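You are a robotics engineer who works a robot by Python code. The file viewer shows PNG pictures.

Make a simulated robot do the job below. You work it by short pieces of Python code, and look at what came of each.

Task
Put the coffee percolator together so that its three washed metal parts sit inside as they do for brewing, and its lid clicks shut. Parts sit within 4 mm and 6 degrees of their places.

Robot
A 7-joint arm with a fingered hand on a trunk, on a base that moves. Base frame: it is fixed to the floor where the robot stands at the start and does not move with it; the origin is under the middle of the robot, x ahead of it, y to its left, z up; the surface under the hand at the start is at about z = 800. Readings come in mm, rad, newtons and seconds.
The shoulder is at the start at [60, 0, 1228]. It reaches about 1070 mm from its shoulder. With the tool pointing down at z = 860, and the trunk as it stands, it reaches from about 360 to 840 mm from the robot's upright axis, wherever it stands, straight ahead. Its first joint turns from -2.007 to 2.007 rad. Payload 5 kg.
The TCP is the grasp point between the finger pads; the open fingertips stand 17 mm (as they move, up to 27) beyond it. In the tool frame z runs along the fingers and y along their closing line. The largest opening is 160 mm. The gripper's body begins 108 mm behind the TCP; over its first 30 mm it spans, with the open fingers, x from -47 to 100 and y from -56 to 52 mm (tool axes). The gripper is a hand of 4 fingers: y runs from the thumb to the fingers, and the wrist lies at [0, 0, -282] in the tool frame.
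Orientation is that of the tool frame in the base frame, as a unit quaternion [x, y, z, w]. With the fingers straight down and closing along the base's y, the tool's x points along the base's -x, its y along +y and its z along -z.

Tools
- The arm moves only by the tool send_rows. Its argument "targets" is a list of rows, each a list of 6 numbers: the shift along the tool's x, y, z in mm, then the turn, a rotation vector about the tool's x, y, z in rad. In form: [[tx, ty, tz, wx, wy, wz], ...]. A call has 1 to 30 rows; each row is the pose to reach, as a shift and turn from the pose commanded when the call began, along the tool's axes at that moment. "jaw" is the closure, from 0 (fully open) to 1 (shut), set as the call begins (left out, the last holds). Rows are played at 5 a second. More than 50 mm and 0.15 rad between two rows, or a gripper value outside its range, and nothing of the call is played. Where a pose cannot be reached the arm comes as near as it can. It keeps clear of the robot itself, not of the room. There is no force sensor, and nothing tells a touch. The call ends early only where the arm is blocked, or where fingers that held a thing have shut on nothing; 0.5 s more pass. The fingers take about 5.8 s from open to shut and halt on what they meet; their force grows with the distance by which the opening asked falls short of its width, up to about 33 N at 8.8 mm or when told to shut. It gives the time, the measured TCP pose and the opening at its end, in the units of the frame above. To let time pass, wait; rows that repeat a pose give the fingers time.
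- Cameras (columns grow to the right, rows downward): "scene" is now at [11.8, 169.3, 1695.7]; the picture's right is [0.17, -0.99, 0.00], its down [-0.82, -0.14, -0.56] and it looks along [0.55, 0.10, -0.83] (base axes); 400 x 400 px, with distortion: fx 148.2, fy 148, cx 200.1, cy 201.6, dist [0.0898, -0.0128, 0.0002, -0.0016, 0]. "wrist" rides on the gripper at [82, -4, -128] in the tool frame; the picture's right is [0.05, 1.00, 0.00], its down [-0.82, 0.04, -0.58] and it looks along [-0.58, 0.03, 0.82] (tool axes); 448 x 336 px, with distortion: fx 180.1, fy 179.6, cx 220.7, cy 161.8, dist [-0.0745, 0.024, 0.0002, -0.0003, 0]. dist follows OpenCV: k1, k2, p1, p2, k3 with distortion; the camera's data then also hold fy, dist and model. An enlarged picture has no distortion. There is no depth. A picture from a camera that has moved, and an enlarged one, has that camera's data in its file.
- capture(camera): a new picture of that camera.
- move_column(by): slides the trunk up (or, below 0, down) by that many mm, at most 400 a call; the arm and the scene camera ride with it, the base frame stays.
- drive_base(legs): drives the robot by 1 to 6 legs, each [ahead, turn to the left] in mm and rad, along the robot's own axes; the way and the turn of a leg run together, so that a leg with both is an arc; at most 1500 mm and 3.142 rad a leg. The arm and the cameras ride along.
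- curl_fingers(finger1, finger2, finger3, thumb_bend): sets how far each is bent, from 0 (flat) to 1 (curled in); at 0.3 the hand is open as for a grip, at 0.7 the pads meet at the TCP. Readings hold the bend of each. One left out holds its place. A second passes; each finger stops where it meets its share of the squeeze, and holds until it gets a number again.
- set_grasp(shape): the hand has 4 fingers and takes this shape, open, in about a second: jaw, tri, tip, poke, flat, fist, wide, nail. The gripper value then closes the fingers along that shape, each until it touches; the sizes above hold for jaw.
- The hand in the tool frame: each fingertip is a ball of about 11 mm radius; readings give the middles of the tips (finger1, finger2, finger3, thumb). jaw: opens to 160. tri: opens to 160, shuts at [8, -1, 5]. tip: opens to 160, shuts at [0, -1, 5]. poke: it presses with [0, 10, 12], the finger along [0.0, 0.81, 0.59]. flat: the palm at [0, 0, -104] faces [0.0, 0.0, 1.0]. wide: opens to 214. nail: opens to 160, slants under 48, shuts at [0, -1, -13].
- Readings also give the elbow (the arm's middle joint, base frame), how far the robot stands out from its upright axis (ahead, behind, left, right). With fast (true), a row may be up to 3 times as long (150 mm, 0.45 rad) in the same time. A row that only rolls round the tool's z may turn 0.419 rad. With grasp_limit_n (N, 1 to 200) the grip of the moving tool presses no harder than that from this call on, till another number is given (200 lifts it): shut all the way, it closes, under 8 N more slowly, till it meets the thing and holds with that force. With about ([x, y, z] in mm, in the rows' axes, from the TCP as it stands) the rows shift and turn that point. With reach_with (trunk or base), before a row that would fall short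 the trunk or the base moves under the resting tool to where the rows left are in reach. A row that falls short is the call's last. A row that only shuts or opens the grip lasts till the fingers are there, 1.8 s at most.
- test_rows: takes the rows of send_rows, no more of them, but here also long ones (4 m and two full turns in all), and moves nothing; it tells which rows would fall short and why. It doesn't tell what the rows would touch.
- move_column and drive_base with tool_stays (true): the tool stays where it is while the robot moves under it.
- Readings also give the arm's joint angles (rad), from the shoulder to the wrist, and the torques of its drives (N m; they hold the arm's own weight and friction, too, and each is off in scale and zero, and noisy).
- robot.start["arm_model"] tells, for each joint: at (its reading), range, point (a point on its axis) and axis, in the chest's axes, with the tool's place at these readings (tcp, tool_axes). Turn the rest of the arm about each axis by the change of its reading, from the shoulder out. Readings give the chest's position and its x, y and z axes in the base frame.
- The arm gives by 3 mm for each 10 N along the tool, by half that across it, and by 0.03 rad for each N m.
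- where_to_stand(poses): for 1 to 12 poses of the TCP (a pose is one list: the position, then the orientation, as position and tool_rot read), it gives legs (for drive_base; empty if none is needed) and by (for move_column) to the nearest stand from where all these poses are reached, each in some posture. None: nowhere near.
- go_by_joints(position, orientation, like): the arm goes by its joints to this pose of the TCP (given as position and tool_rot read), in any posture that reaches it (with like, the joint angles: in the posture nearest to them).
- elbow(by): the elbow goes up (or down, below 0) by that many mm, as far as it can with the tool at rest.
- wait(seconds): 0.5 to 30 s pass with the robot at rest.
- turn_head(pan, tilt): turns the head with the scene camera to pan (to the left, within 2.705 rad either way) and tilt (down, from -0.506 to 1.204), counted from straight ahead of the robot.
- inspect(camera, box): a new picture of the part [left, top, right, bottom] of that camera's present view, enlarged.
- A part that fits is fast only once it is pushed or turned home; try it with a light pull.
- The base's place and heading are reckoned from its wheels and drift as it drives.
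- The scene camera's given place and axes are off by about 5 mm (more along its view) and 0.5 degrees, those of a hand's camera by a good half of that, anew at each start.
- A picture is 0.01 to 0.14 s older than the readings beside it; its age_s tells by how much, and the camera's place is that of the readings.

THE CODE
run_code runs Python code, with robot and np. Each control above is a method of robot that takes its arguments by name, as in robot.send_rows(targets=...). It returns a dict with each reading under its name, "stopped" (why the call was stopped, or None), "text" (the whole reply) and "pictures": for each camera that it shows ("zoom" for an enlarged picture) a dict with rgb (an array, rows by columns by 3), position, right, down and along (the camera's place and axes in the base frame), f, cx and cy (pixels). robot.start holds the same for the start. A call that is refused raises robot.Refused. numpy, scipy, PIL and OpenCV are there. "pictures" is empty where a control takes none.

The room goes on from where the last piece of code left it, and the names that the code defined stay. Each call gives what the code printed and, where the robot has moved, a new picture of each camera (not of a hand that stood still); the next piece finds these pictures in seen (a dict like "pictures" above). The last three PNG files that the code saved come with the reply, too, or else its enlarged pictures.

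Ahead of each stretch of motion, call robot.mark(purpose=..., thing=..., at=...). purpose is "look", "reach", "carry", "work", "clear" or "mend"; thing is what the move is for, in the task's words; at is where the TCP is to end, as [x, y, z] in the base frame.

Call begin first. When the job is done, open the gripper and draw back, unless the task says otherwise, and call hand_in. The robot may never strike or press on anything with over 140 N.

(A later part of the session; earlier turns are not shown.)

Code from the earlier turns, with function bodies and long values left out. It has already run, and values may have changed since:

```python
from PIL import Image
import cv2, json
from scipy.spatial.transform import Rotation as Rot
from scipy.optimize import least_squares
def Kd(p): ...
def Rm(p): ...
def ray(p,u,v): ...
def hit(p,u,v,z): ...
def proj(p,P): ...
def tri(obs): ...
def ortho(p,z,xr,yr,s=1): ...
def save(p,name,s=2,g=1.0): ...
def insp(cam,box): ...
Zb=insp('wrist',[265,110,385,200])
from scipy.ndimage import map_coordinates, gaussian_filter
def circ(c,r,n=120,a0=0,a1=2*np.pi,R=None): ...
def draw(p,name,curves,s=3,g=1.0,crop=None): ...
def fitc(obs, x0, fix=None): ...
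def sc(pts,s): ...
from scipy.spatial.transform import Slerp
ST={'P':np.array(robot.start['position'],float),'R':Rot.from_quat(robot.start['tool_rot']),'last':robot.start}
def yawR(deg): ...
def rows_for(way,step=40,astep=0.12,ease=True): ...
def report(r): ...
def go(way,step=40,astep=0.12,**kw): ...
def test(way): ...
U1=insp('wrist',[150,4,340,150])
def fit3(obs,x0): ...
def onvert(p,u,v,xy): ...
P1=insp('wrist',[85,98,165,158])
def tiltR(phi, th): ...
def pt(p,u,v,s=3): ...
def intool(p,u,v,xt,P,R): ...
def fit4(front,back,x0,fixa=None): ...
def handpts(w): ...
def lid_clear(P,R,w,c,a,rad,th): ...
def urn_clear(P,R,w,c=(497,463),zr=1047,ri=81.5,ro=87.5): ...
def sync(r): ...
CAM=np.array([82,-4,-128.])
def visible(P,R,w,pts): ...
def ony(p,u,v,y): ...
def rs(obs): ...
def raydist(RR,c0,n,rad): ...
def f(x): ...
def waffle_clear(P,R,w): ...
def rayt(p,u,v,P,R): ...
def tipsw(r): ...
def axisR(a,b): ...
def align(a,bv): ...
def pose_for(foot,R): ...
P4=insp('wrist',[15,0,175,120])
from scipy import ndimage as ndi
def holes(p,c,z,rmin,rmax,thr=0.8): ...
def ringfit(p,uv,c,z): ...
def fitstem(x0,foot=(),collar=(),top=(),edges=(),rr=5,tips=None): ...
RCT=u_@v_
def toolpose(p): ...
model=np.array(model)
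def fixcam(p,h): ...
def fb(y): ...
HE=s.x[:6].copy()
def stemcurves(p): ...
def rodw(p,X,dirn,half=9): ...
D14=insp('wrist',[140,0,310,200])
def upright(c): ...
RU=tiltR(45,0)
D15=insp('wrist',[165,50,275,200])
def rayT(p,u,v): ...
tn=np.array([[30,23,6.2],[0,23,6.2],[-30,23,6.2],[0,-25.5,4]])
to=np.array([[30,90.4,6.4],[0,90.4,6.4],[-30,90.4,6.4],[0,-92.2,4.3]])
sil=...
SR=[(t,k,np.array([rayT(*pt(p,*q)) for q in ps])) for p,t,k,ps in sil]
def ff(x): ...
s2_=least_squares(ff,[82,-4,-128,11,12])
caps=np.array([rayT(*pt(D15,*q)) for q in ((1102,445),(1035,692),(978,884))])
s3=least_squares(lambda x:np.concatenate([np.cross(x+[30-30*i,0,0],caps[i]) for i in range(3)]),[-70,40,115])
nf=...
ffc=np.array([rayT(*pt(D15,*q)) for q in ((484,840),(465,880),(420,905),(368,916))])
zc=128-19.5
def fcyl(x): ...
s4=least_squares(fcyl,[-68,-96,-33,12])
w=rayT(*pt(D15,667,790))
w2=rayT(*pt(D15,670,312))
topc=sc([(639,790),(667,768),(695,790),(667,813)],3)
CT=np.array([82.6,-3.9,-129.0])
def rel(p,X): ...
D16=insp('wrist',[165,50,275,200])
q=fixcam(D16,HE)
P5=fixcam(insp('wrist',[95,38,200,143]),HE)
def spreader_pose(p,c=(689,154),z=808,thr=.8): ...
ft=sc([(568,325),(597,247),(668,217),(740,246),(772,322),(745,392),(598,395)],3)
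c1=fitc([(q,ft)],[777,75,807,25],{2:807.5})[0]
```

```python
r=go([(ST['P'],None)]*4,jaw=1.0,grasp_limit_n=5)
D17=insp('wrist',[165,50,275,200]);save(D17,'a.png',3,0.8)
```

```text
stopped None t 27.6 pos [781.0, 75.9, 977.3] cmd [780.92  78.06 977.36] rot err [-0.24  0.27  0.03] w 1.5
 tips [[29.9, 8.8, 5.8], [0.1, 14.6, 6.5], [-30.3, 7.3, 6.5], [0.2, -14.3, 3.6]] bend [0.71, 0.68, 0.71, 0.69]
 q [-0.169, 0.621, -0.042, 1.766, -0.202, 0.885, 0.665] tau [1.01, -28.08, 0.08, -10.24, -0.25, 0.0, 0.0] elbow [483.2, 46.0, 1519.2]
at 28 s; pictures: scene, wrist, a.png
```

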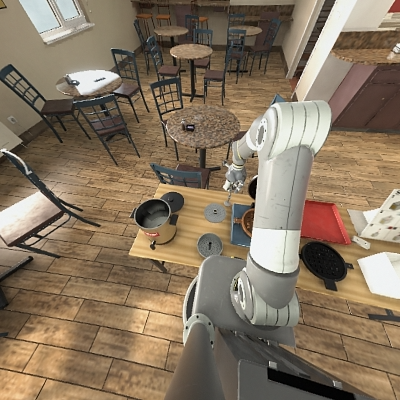

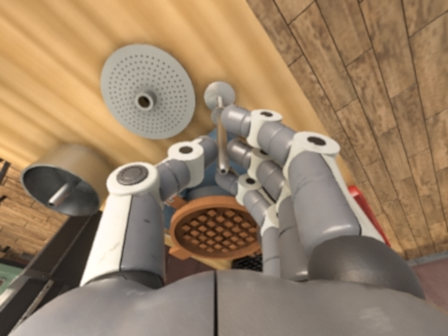

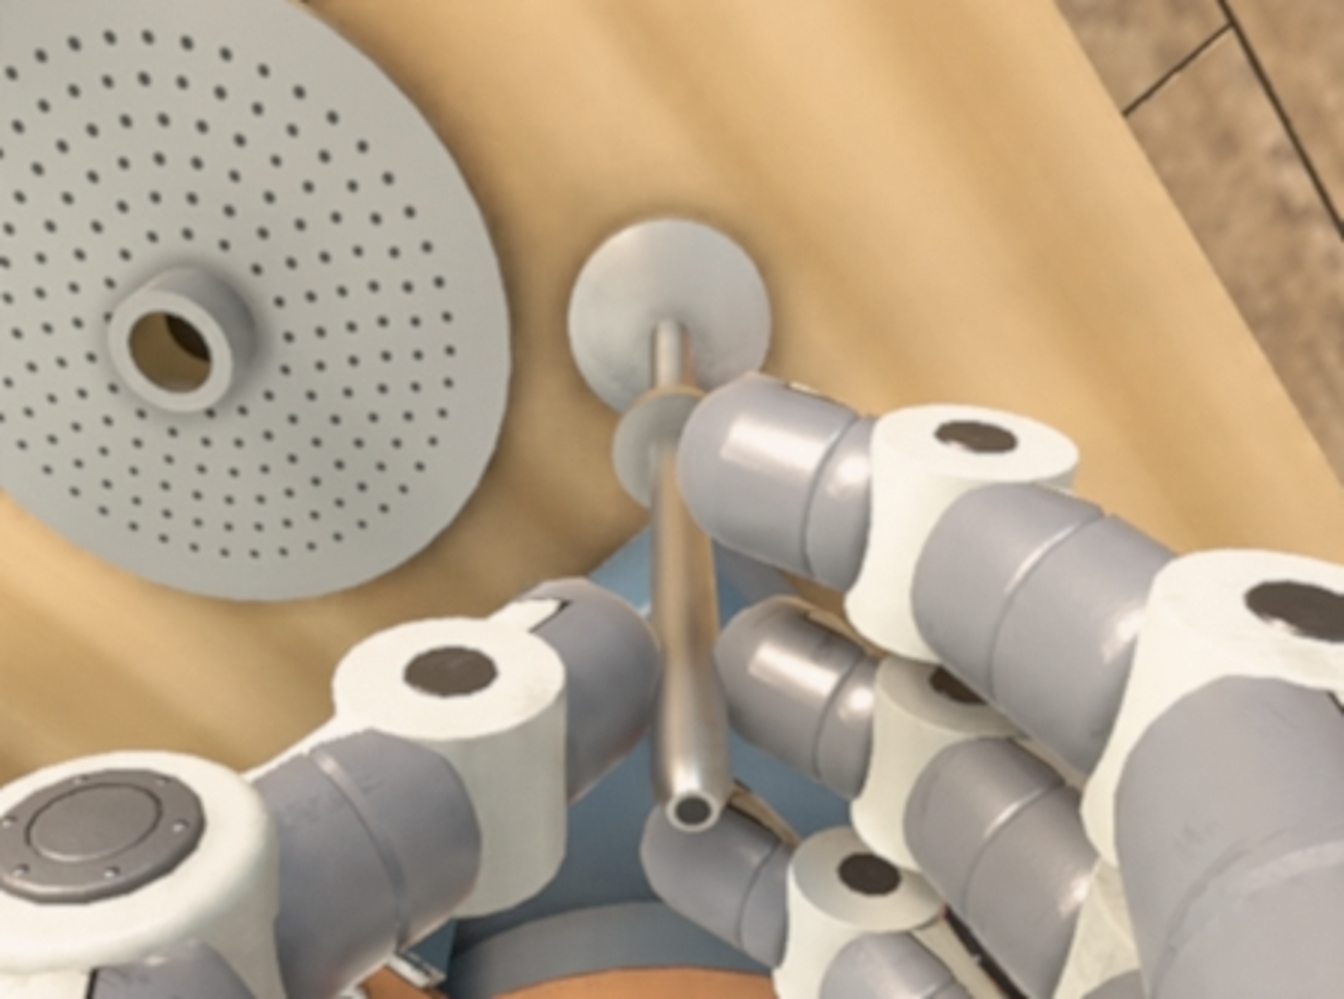

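```python
p=ST['P']+[0,0,30]
robot.mark(purpose='carry',thing='percolator stem',at=[float(v) for v in p])
r=go([(p,None,7.5)])
D18=insp('wrist',[165,50,275,200]);save(D18,'a.png',3,0.8)
def darkc(p,u,v,rad=8):
    g=p['rgb'].astype(float).mean(2)
    for _ in range(3):
        yy,xx=np.mgrid[:g.shape[0],:g.shape[1]];m=np.hypot(xx-u,yy-v)<rad;t=(g[m].min()+np.percentile(g[m],90))/2
        w=np.clip(t-g,0,None)*m;v,u=ndi.center_of_mass(w)
    return np.array([u,v])
print(darkc(D16,221,268),darkc(D17,230.5,269.5),darkc(D18,230.5,269.5))
```

```text
stopped None t 28.8 pos [780.1, 77.2, 1006.5] cmd [ 780.92   78.06 1007.36] rot err [-0.24  0.27  0.03] w 1.5
 tips [[29.9, 8.8, 5.8], [0.1, 14.6, 6.5], [-30.3, 7.3, 6.5], [0.2, -14.3, 3.6]] bend [0.71, 0.68, 0.71, 0.69]
 q [-0.175, 0.574, -0.045, 1.756, -0.222, 0.953, 0.646] tau [1.43, -27.39, 0.01, -11.1, -0.19, 0.03, -0.01] elbow [474.1, 43.0, 1530.7]
[220.93 268.66] [230.56 269.94] [236.68 270.24]
at 29 s; pictures: scene, wrist, a.png
```

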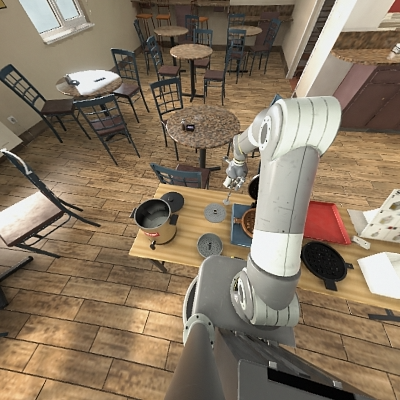

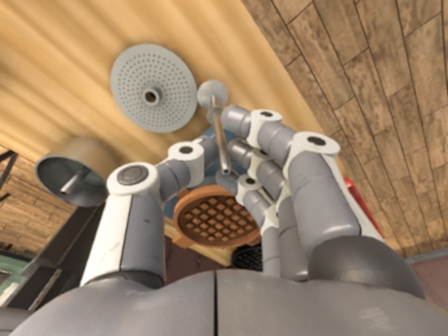

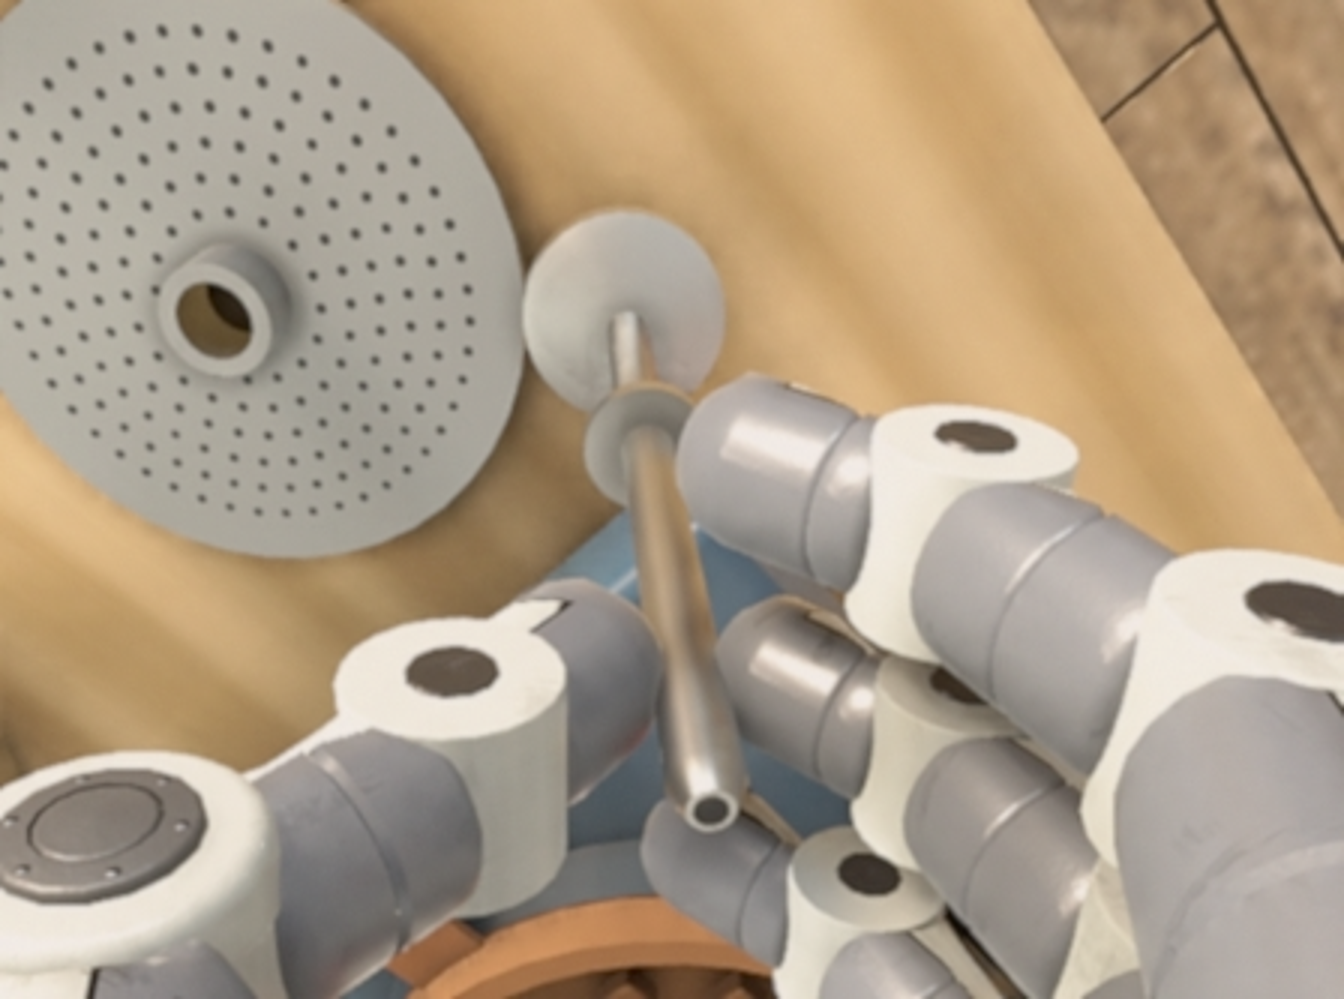

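```python
def fx(p): return fixcam(p,HE)
def tool_of(p):
    R=toolpose(p)[1];return fx(p)['position']-R.apply(CT),R
q=fx(D18)
ft=sc([(524,318),(537,265),(575,223),(625,210),(675,224),(712,265),(725,315),(715,360),(585,408),(540,370)],3)
cl=sc([(585,450),(600,410),(648,389),(680,397),(600,488),(622,505)],3)
b,d,e=fitstem([770,85,830,0,0.05],[(q,ft)],[(q,cl)],[(q,[darkc(D18,236.7,270.2)])])
P,R=tool_of(D18);bt=R.inv().apply(b-P);dt=R.inv().apply(d);print(b,d,e,bt,dt)
R0=tiltR(100,0);RV=align(R0.apply(dt),[0,0,1])*R0
URN=np.array([497.5,465.0]);OFF=np.array([2,2,.5])
pe=np.r_[URN,1072]-RV.apply(bt)+OFF
def smooth(pts,R1,n,ease=True):
    # flowing path through Bezier control points, eased at both ends
    from math import comb
    C=np.array([ST['P']]+[np.array(p,float) for p in pts]);m=len(C)-1;tt=np.linspace(0,1,400)
    B=sum(np.outer(comb(m,i)*tt**i*(1-tt)**(m-i),C[i]) for i in range(m+1));L=np.r_[0,np.cumsum(np.linalg.norm(np.diff(B,axis=0),axis=1))];L/=L[-1]
    sl=Slerp([0,1],Rot.concatenate([ST['R'],R1]));v=np.minimum(1,np.minimum(np.arange(n)+.5,n-np.arange(n)-.5)/max(1,min(4,n/3)));u=np.cumsum(v)/v.sum()
    return [(np.array([np.interp(x,L,B[:,k]) for k in range(3)]),sl(min(x,1)),49) for x in u]
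way=smooth([[775,90,1180],[640,300,1275],pe],RV,19)
print([np.round(w[0]+w[1].apply(bt)).tolist() for w in way])
print(robot.test_rows(targets=rows_for(way,astep=.14)[0])['text'])
robot.mark(purpose='carry',thing='percolator stem',at=[float(v) for v in pe-[0,0,235]])
r=go(way,astep=.14)
E1=insp('wrist',[130,0,320,200]);save(E1,'a.png',3,0.7)
D19=insp('wrist',[165,50,275,200]);print(darkc(D19,236.7,270.2))
```

```text
[769.09  86.38 828.12] [ 0.05 -0.07  1.  ] 0.23461478298743402 [  1.19 -13.08 178.03] [-0.02  0.09 -1.  ]
[[772.0, 88.0, 834.0], [771.0, 90.0, 849.0], [768.0, 94.0, 873.0], [761.0, 105.0, 905.0], [750.0, 123.0, 937.0], [735.0, 145.0, 966.0], [719.0, 170.0, 990.0], [700.0, 197.0, 1011.0], [681.0, 225.0, 1029.0], [660.0, 254.0, 1043.0], [639.0, 284.0, 1055.0], [617.0, 315.0, 1064.0], [594.0, 345.0, 1070.0], [571.0, 376.0, 1074.0], [548.0, 407.0, 1076.0], [527.0, 433.0, 1076.0], [512.0, 452.0, 1074.0], [503.0, 463.0, 1073.0], [500.0, 467.0, 1072.0]]
every row is in reach
fingertips at the last pose, as now bent (base frame): [[500.0, 499.0, 1245.0], [511.0, 470.0, 1245.0], [508.0, 439.0, 1246.0], [483.0, 465.0, 1246.0]]
stopped None t 33.2 pos [495.0, 467.0, 1249.6] cmd [ 496.24  469.12 1250.97] rot err [ 0.23 -0.04 -0.09] w 0.6
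 tips [[29.9, 8.8, 5.8], [0.1, 14.6, 6.5], [-30.3, 7.3, 6.5], [0.2, -14.3, 3.6]] bend [0.71, 0.68, 0.71, 0.69]
 q [-0.787, 0.265, 0.38, 1.576, -0.639, 1.532, 0.581] tau [1.3, -21.45, 1.7, -13.54, -0.54, -0.06, -0.02] elbow [315.5, 109.7, 1593.1]
[236.56 272.6 ]
at 33 s; pictures: scene, wrist, a.png
```

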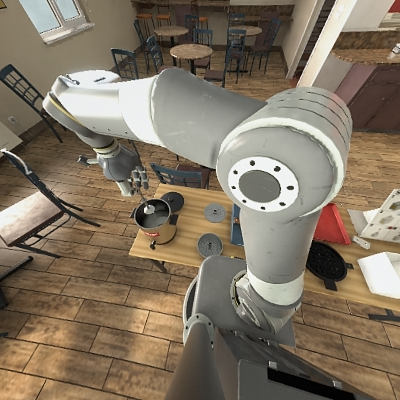

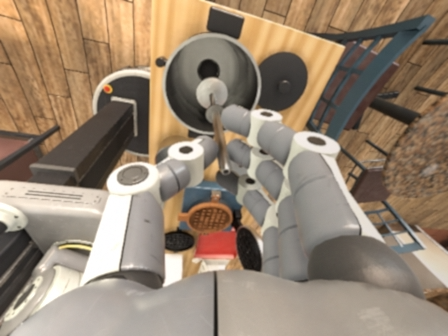

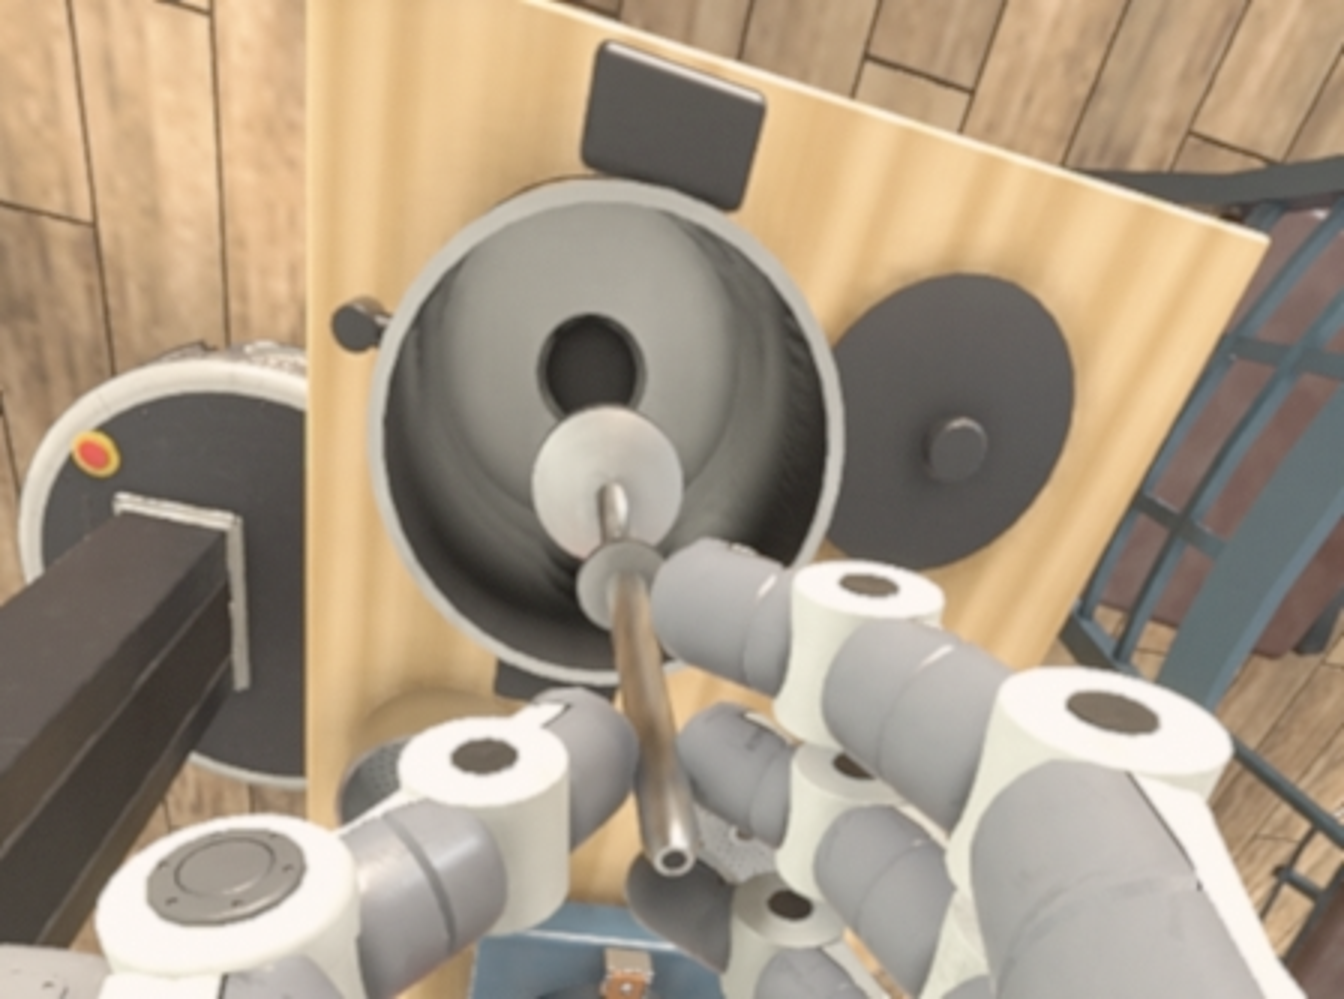

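```python
E2=insp('wrist',[155,28,270,140]);q=fx(E2)
def edgepts(p,c,rad,half=3,sign=0,n=72,Rc=None,mask=None):
    g=p['rgb'].astype(float);out=[];t=np.linspace(-half,half,61);Rc=np.eye(3) if Rc is None else Rc
    for a in np.linspace(0,2*np.pi,n,endpoint=False):
        if mask is not None and not mask(np.degrees(a)): continue
        e=Rc@np.array([np.cos(a),np.sin(a),0]);uv=proj(p,np.array(c)+np.outer(rad+t,e))
        if uv.min()<1 or uv[:,0].max()>g.shape[1]-2 or uv[:,1].max()>g.shape[0]-2: continue
        I=np.stack([map_coordinates(g[...,k],[uv[:,1],uv[:,0]],order=1) for k in range(3)],1)
        G=ndi.gaussian_filter1d(I,3,axis=0,order=1,mode='nearest');G=np.linalg.norm(G,axis=1) if sign==0 else sign*G.sum(1)
        i=G.argmax()
        if 2<i<58: out.append(uv[i])
    return np.array(out)
def refine(p,c,rad,half=3,sign=0,mask=None,fixr=False):
    x=np.r_[c,rad].astype(float)
    for h in (half,max(1.5,half/2)):
        pts=edgepts(p,x[:3],x[3],h,sign,mask=mask);x,e=fitc([(p,pts)],x,{2:c[2]} if not fixr else {3:rad})
        X=np.array([hit(p,u,v,x[2]) for u,v in pts]);ok=abs(np.hypot(X[:,0]-x[0],X[:,1]-x[1])-x[3])<0.8
        x,e=fitc([(p,pts[ok])],x,{2:c[2]} if not fixr else {3:rad})
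    return x,round(e,2),pts[ok]
ri=refine(q,[497,465,1047],81.5,4,1);print('rim in',ri[:2],len(ri[2]))
ri1=refine(fx(U1),[497,463,1047],81.5,4,1);print('rim in U1',ri1[:2])
for z in (835,845,855):
    w1=refine(q,[497,465,z],31,2.5,1,mask=lambda a:a<220 or a>330);w0=refine(fx(U1),[497.5,463,z],31,2.5,1);print(z,'well',w1[:2],w0[:2])
P,R=tool_of(E2);bb=P+R.apply(bt);print('foot predicted',bb,'tool',P)
fo=refine(q,bb+[0,0,7.5],25,3,-1,mask=lambda a:a<230 or a>340);print('foot',fo[:2])
draw(q,'a.png',[circ(ri[0][:3],ri[0][3]),circ(w1[0][:3],w1[0][3]),circ(fo[0][:3],fo[0][3]),circ([ri[0][0],ri[0][1],835],26.5)],3,0.6)
```

```text
rim in (array([ 498.24,  464.03, 1047.  ,   81.99]), 0.15) 67
rim in U1 (array([ 497.28,  462.27, 1047.  ,   81.72]), 0.1)
835 well (array([499.18, 461.09, 835.  ,  31.4 ]), 0.13) (array([499.54, 463.64, 835.  ,  31.66]), 0.19)
845 well (array([498.65, 462.57, 845.  ,  30.88]), 0.13) (array([498.27, 462.95, 845.  ,  30.96]), 0.2)
855 well (array([497.93, 464.12, 855.  ,  30.3 ]), 0.13) (array([496.97, 462.28, 855.  ,  30.28]), 0.19)
foot predicted [ 497.19  463.75 1071.  ] tool [ 493.77  465.44 1249.47]
foot (array([ 495.11,  466.59, 1078.5 ,   25.32]), 0.09)
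at 33 s; pictures: a.png
```

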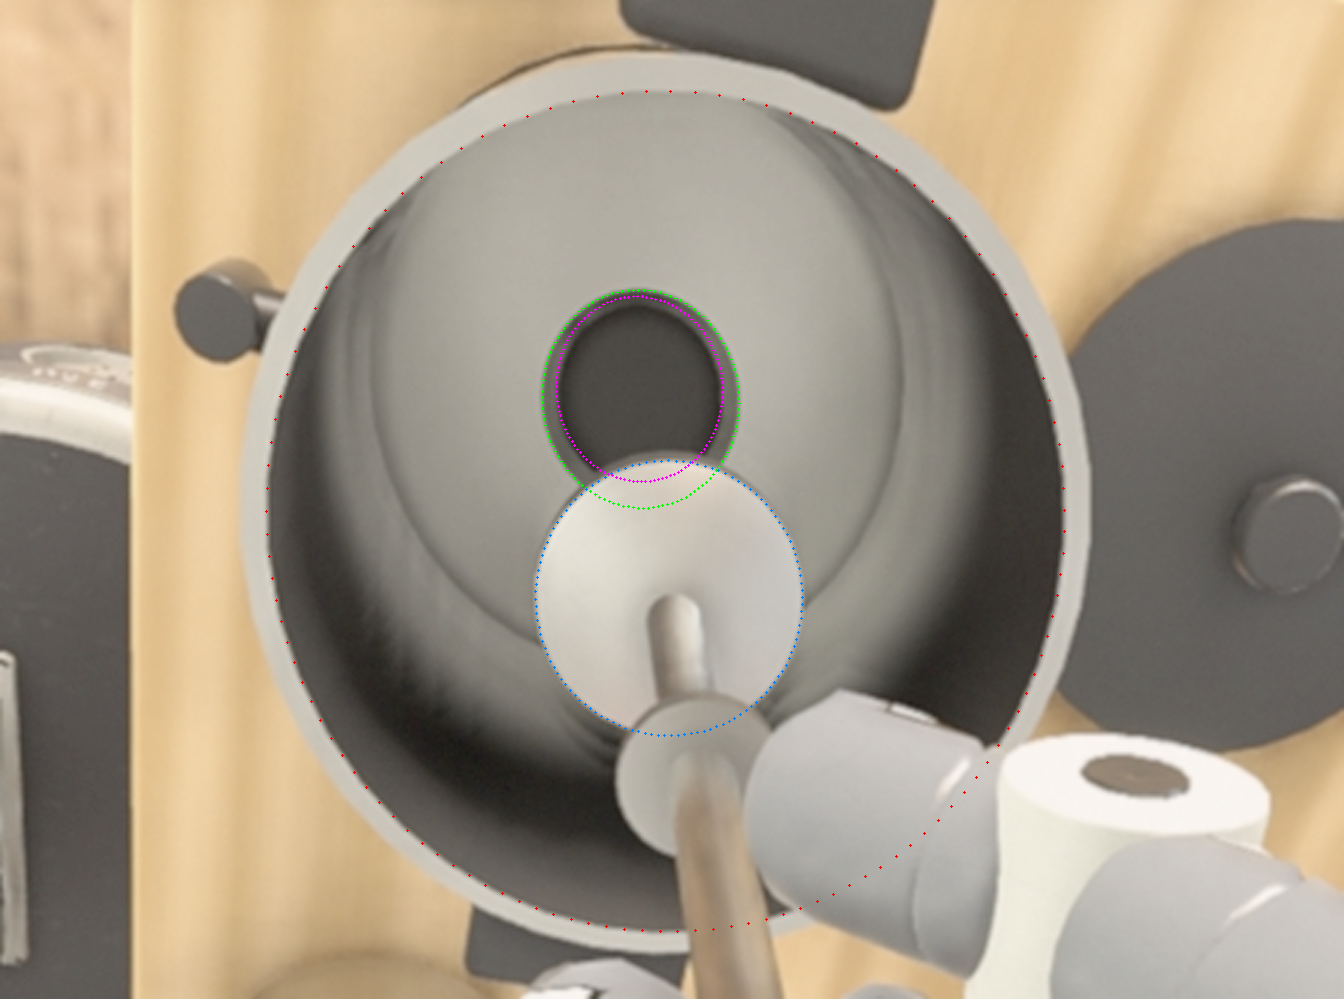

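```python
for z in (838,842,846,850): print(z,refine(q,[498,464,z],26,2,1,mask=lambda a:a<220 or a>330)[:2])
p=ST['P']+[3.0,-2.6,-212]
r=go(smooth([p],ST['R'],8))
E3=insp('wrist',[165,50,275,200]);q=fx(E3);print(darkc(E3,236.7,273))
P,R=tool_of(E3);bb=P+R.apply(bt);print('foot predicted',bb,'tool',P)
fo=refine(q,bb+[-2,2.8,7.5],25.3,3,-1,mask=lambda a:a<230 or a>340);print('foot',fo[:2])
draw(q,'a.png',[circ([498.1,464,854],30.4),circ(fo[0][:3],fo[0][3])],5,0.6,crop=(120,20,330,300))
```

```text
838 (array([498.68, 462.33, 838.  ,  26.21]), 0.2)
842 (array([498.4 , 462.95, 842.  ,  26.02]), 0.2)
846 (array([498.14, 463.57, 846.  ,  25.83]), 0.2)
850 (array([497.89, 464.2 , 850.  ,  25.64]), 0.2)
stopped None t 35.3 pos [499.5, 464.9, 1040.2] cmd [ 499.24  466.52 1038.97] rot err [ 0.05  0.1  -0.01] w 0.6
 tips [[29.9, 8.8, 5.8], [0.1, 14.6, 6.5], [-30.3, 7.3, 6.5], [0.2, -14.3, 3.6]] bend [0.71, 0.68, 0.71, 0.69]
 q [-0.815, 0.483, 0.337, 1.848, -0.581, 0.958, 0.909] tau [1.53, -25.71, 2.93, -10.48, -0.3, -0.17, 0.0] elbow [363.9, 165.7, 1549.9]
[236.22 273.52]
foot predicted [500.88 462.77 859.25] tool [ 497.92  464.31 1037.73]
foot (array([499.79, 464.15, 866.75,  25.01]), 0.47)
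at 35 s; pictures: scene, wrist, a.png
```

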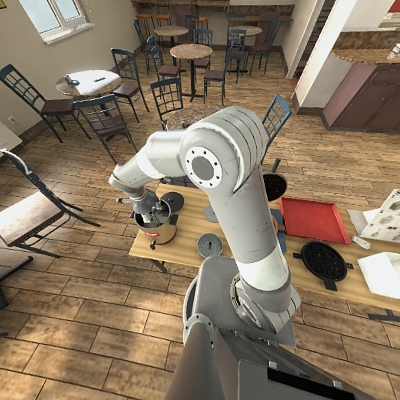

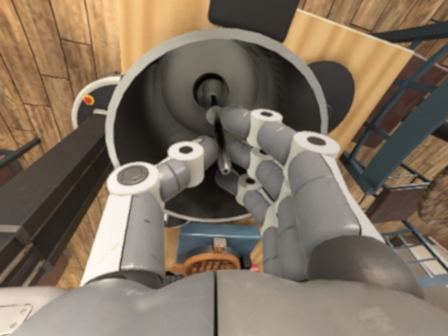

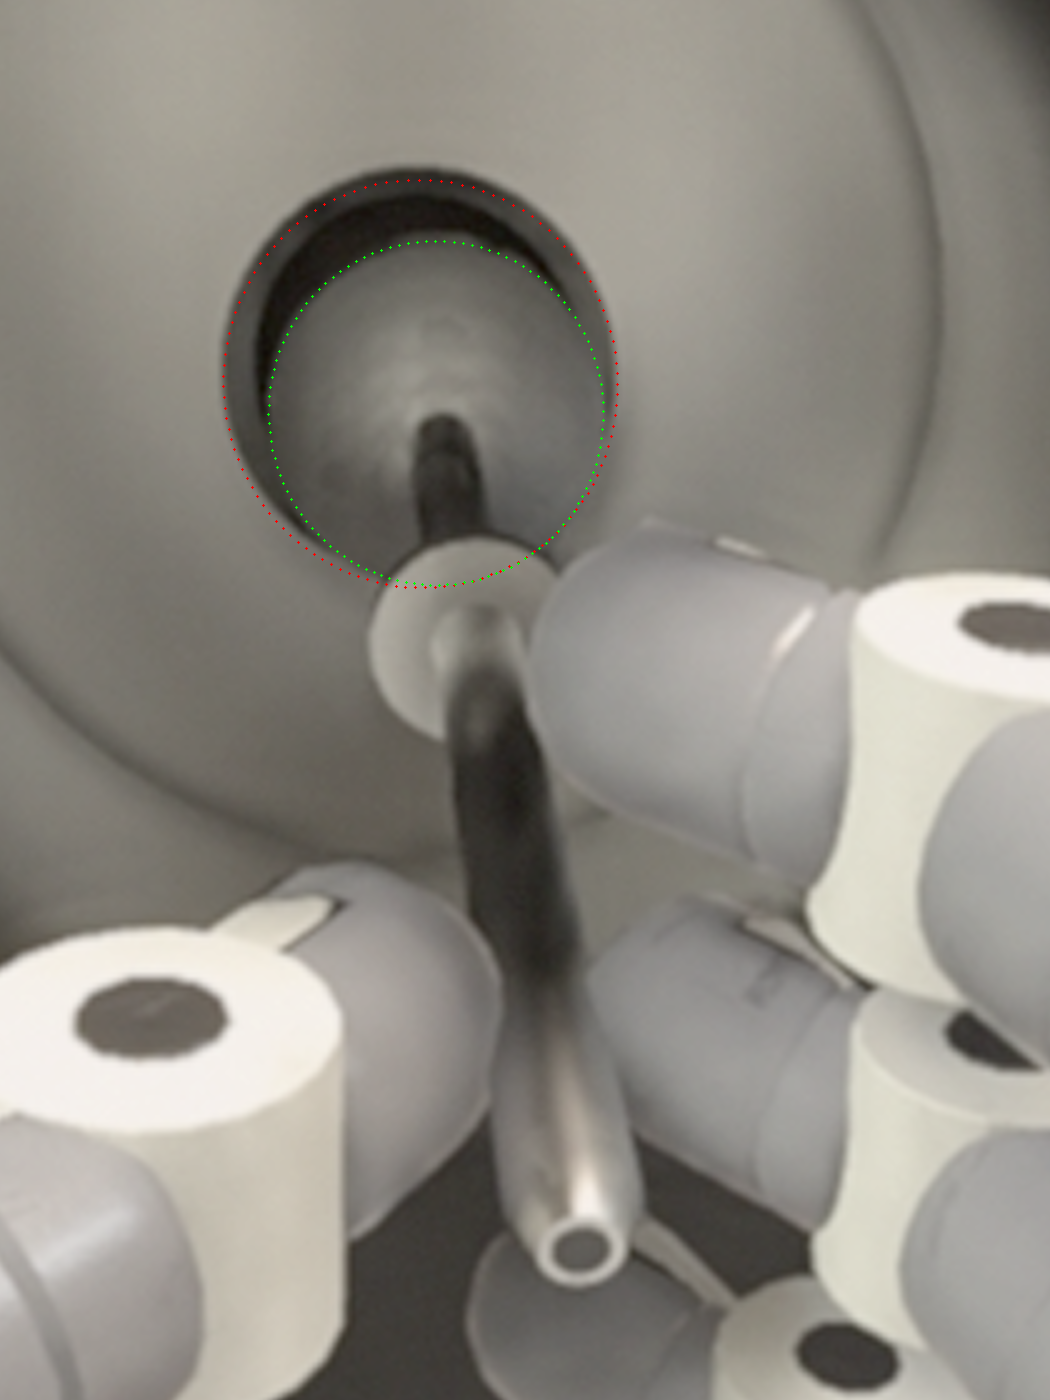

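```python
p=ST['P']+[-1.3,0.3,-17]
r=go(smooth([p],ST['R'],4))
E4=insp('wrist',[165,50,275,200]);q=fx(E4);tp=darkc(E4,236.7,276);print(tp)
P,R=tool_of(E4);bb=P+R.apply(bt);print('foot predicted',bb,'tool',P)
draw(q,'a.png',[circ([498.1,465,854],30.4),circ([498.1,465,852],25.3)],5,0.6,crop=(120,20,330,300))
```

```text
stopped None t 36.4 pos [498.2, 464.8, 1018.8] cmd [ 497.94  466.82 1021.97] rot err [ 0.05  0.1  -0.01] w 0.6
 tips [[29.9, 8.8, 5.8], [0.1, 14.6, 6.5], [-30.3, 7.3, 6.5], [0.2, -14.3, 3.6]] bend [0.71, 0.68, 0.71, 0.69]
 q [-0.829, 0.511, 0.328, 1.861, -0.586, 0.916, 0.942] tau [0.97, -26.21, 2.56, -10.62, -0.4, -0.15, 0.02] elbow [372.9, 173.1, 1544.1]
[236.6  278.56]
foot predicted [498.48 463.45 840.82] tool [ 495.15  465.   1019.29]
at 36 s; pictures: scene, wrist, a.png
```

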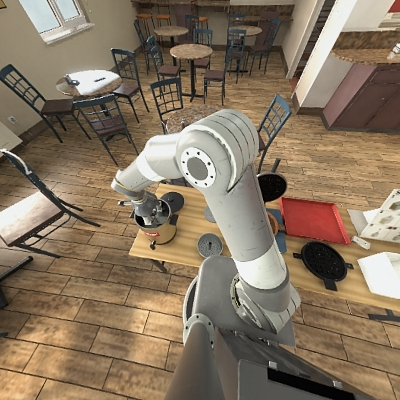

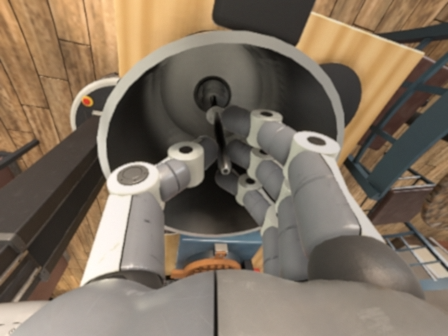

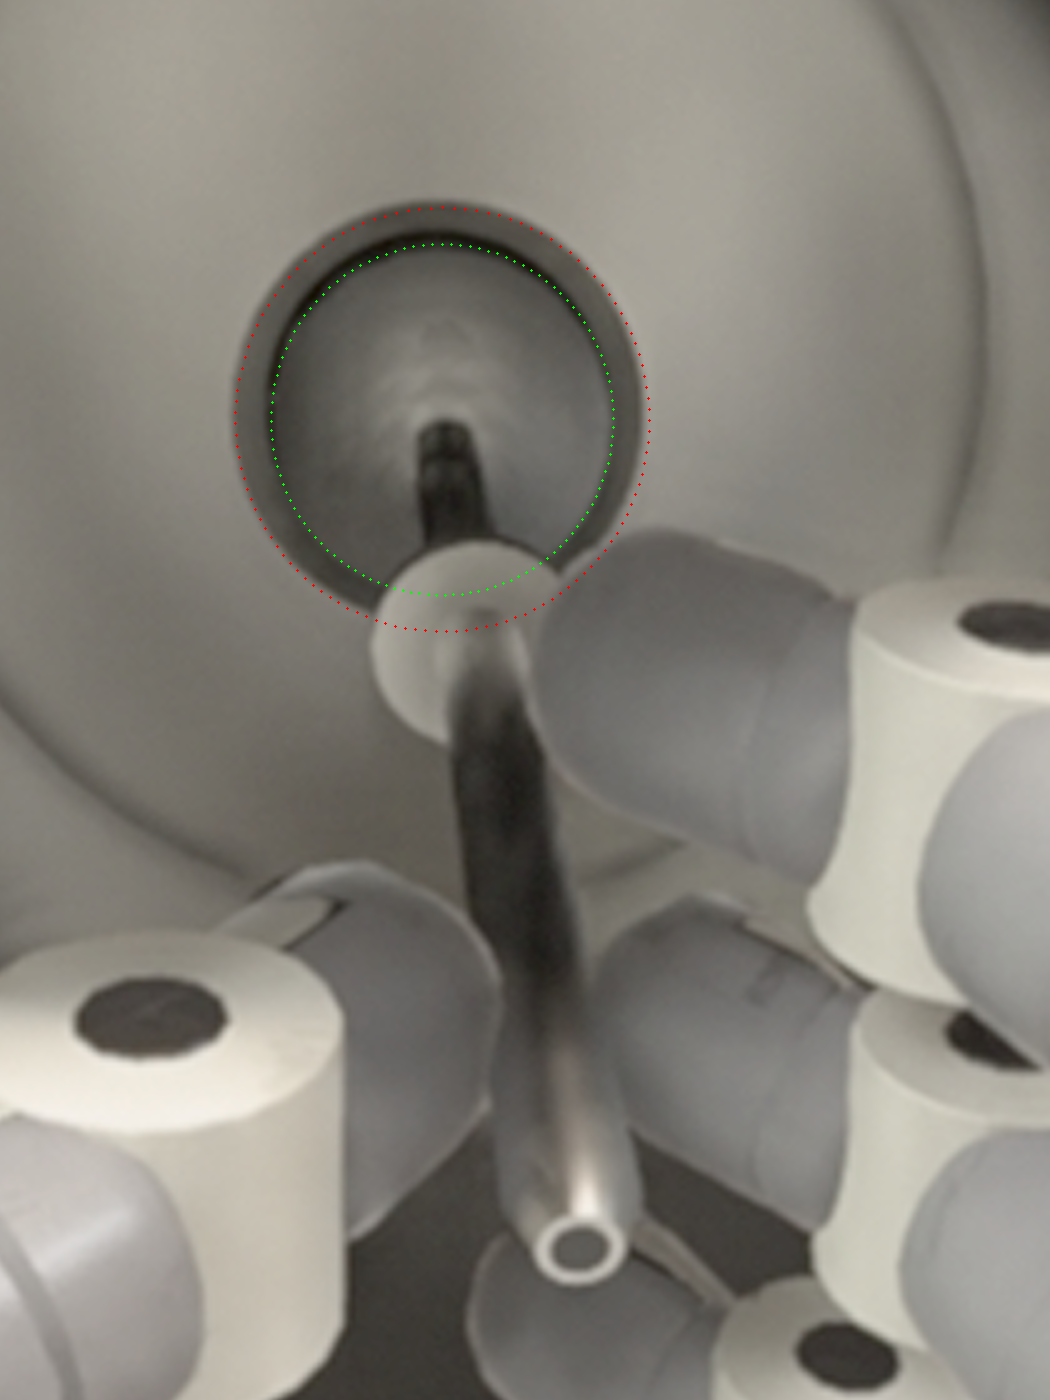

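```python
def cropz(p,X,half,s=8,lo=None,hi=None):
    u,v=proj(p,X)[0];a=p['rgb'][max(0,int(v-half)):int(v+half),max(0,int(u-half)):int(u+half)].astype(float)
    lo=np.percentile(a,1) if lo is None else lo;hi=np.percentile(a,45) if hi is None else hi
    return cv2.resize(np.clip((a-lo)/(hi-lo)*255,0,255).astype(np.uint8),None,fx=s,fy=s,interpolation=cv2.INTER_CUBIC)
Image.fromarray(np.hstack([cropz(U1,[497,462.5,850],42),cropz(E2,[498,464,850],42)])).save('a.png')
print('top',onvert(q,120+581/5-.4,20+1248/5-.4,[497.3,466]), 'collar',refine(q,[497.3,466,931],12.2,2,-1,mask=lambda a:80<a<230)[:2])
rimq=fx(seen['wrist']);print(refine(rimq,[497.3,466,1047],82,4,1,mask=lambda a:a<185 or a>355 or 255<a<290)[:2])
```

```text
top [ 496.94  465.86 1043.84] collar (array([498.4 , 463.26, 931.  ,  12.48]), 0.1)
(array([ 496.91,  466.93, 1047.  ,   80.13]), 0.19)
at 36 s; pictures: a.png
```

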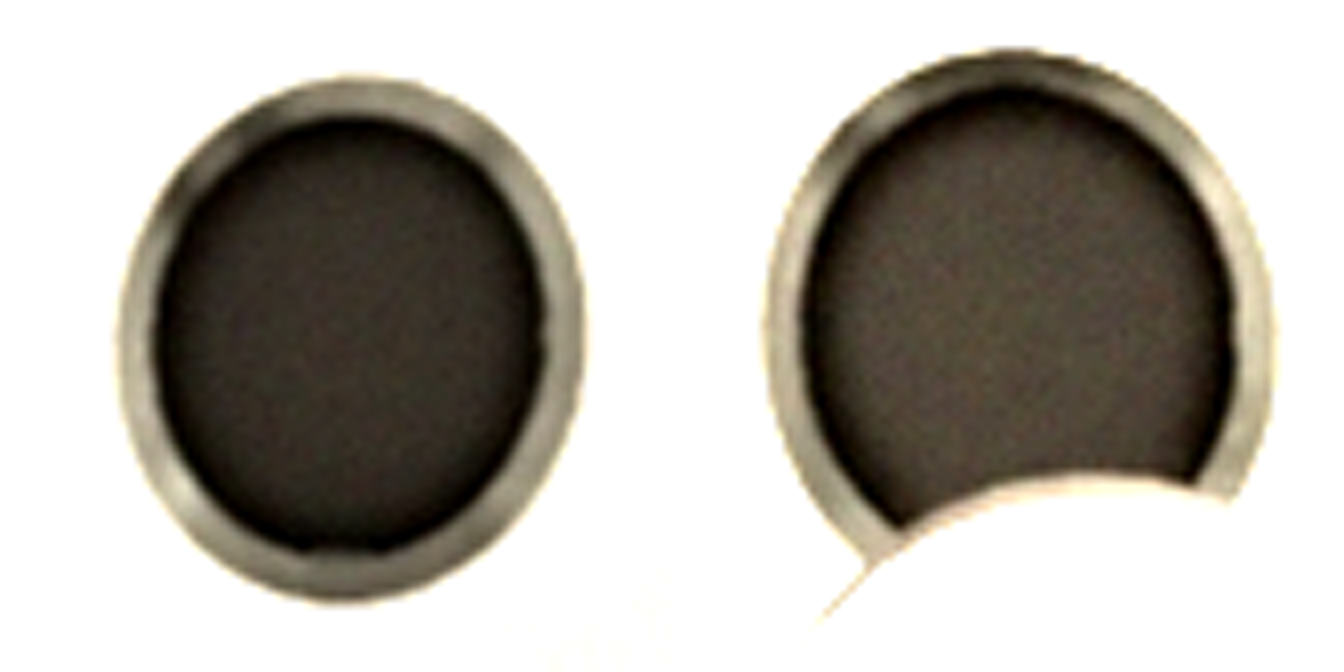

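```python
r=go([(ST['P']+[0,0,-7],None,3.5)])
E5=insp('wrist',[165,50,275,200]);q=fx(E5)
P,R=tool_of(E5);bb=P+R.apply(bt);print('foot predicted',bb,'tool',P)
draw(q,'a.png',[circ([498.1,465,854],30.4)],5,0.6,crop=(120,20,330,300))
print(refine(fx(robot.capture(camera='wrist')['pictures']['wrist']),[497.3,466,1044],82,4,1,mask=lambda a:a<185 or a>355 or 255<a<290)[:2])
```

```text
stopped None t 37.1 pos [497.3, 465.9, 1014.8] cmd [ 497.94  466.82 1014.97] rot err [ 0.06 -0.06 -0.  ] w 0.7
 tips [[29.9, 8.8, 5.8], [0.1, 14.6, 6.5], [-30.3, 7.3, 6.5], [0.2, -14.3, 3.6]] bend [0.71, 0.68, 0.71, 0.69]
 q [-0.831, 0.52, 0.325, 1.864, -0.588, 0.901, 0.951] tau [0.63, -24.18, 2.47, -9.67, -0.34, -0.01, 0.05] elbow [373.5, 174.6, 1544.4]
foot predicted [498.39 462.24 835.45] tool [ 494.9   463.8  1013.92]
(array([ 497.36,  463.55, 1044.  ,   82.97]), 0.21)
at 37 s; pictures: scene, wrist, a.png
```

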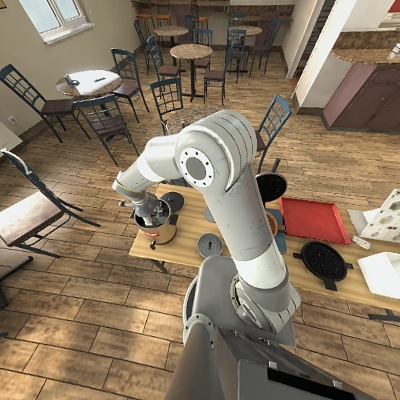

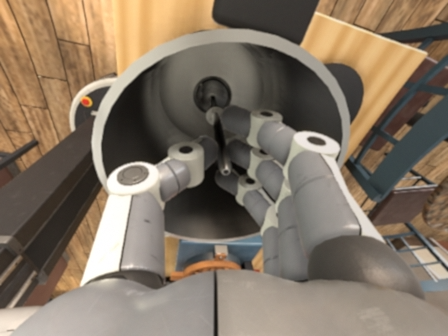

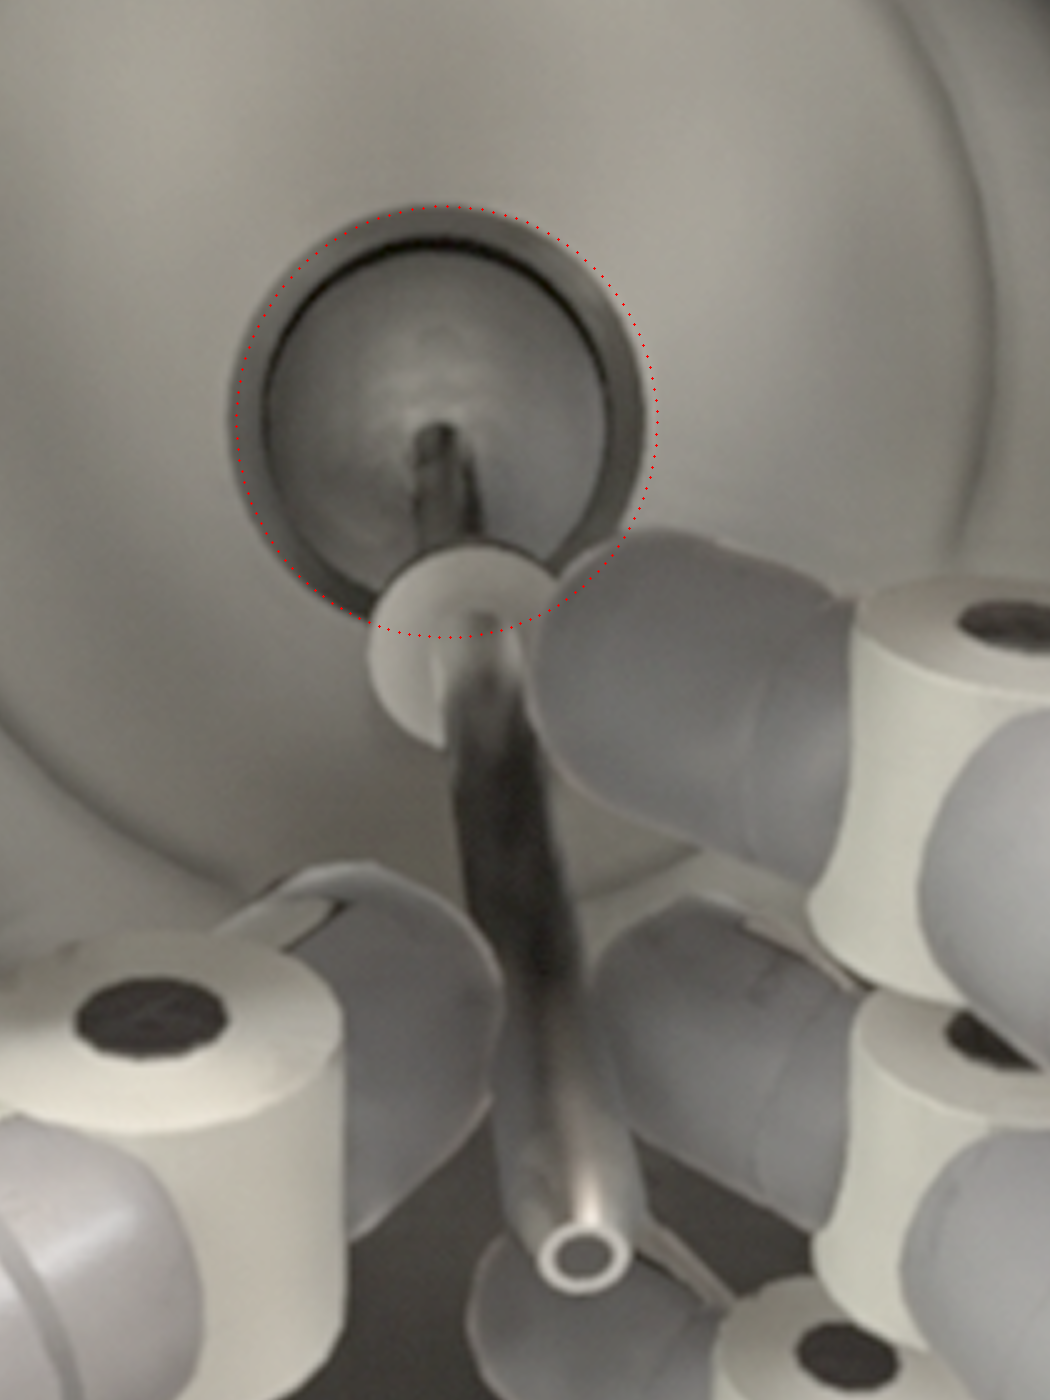

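```python
p=ST['P']+[0,0,85]
robot.mark(purpose='clear',thing='percolator stem',at=[float(v) for v in p])
r=go([(ST['P'],None)]*4+smooth([p],tiltR(100,0),7),jaw=0.76)
W6=fx(robot.capture(camera='wrist')['pictures']['wrist'])
E6=fx(insp('wrist',[135,20,305,200]))
ri=refine(E6,[497.5,464,1044.5],82.6,4,1,mask=lambda a:a<200 or a>345 or 265<a<290);print(ri[:2])
draw(E6,'a.png',[circ(ri[0][:3],ri[0][3])]+upright([ri[0][0],ri[0][1],836.5]),3,0.7)
for back in (95,105,115):
    print(back);test([([442+back,157,1100],tiltR(90,0)),([442+back,157,946],tiltR(90,0)),([442+back,157,885],tiltR(90,0))]);test([([724+back,471,1100],tiltR(90,0)),([724+back,471,835],tiltR(90,0))])
```

```text
stopped None t 40.8 pos [500.0, 466.5, 1099.3] cmd [ 497.94  466.82 1099.97] rot err [ 0.09 -0.07  0.14] w 36.5
 tips [[30.3, 28.7, 6.7], [0.6, 30.2, 6.9], [-29.8, 29.0, 6.9], [-0.3, -32.1, 3.8]] bend [0.61, 0.6, 0.6, 0.61]
 q [-0.738, 0.428, 0.386, 1.759, -0.508, 1.162, 0.705] tau [1.32, -24.38, 2.78, -11.86, -0.21, 0.09, -0.05] elbow [365.3, 143.1, 1564.3]
(array([ 498.03,  464.86, 1044.5 ,   82.65]), 0.17)
95
every row is in reach
fingertips at the last pose, as now bent (base frame): [[566.0, 186.0, 878.0], [567.0, 156.0, 879.0], [566.0, 126.0, 878.0], [505.0, 156.0, 881.0]]
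every row is in reach
fingertips at the last pose, as now bent (base frame): [[848.0, 500.0, 828.0], [849.0, 470.0, 829.0], [848.0, 440.0, 828.0], [787.0, 470.0, 831.0]]
105
every row is in reach
fingertips at the last pose, as now bent (base frame): [[576.0, 186.0, 878.0], [577.0, 156.0, 879.0], [576.0, 126.0, 878.0], [515.0, 156.0, 881.0]]
every row is in reach
fingertips at the last pose, as now bent (base frame): [[858.0, 500.0, 828.0], [859.0, 470.0, 829.0], [858.0, 440.0, 828.0], [797.0, 470.0, 831.0]]
115
every row is in reach
fingertips at the last pose, as now bent (base frame): [[586.0, 186.0, 878.0], [587.0, 156.0, 879.0], [586.0, 126.0, 878.0], [525.0, 156.0, 881.0]]
every row is in reach
fingertips at the last pose, as now bent (base frame): [[868.0, 500.0, 828.0], [869.0, 470.0, 829.0], [868.0, 440.0, 828.0], [807.0, 470.0, 831.0]]
at 41 s; pictures: scene, wrist, a.png
```

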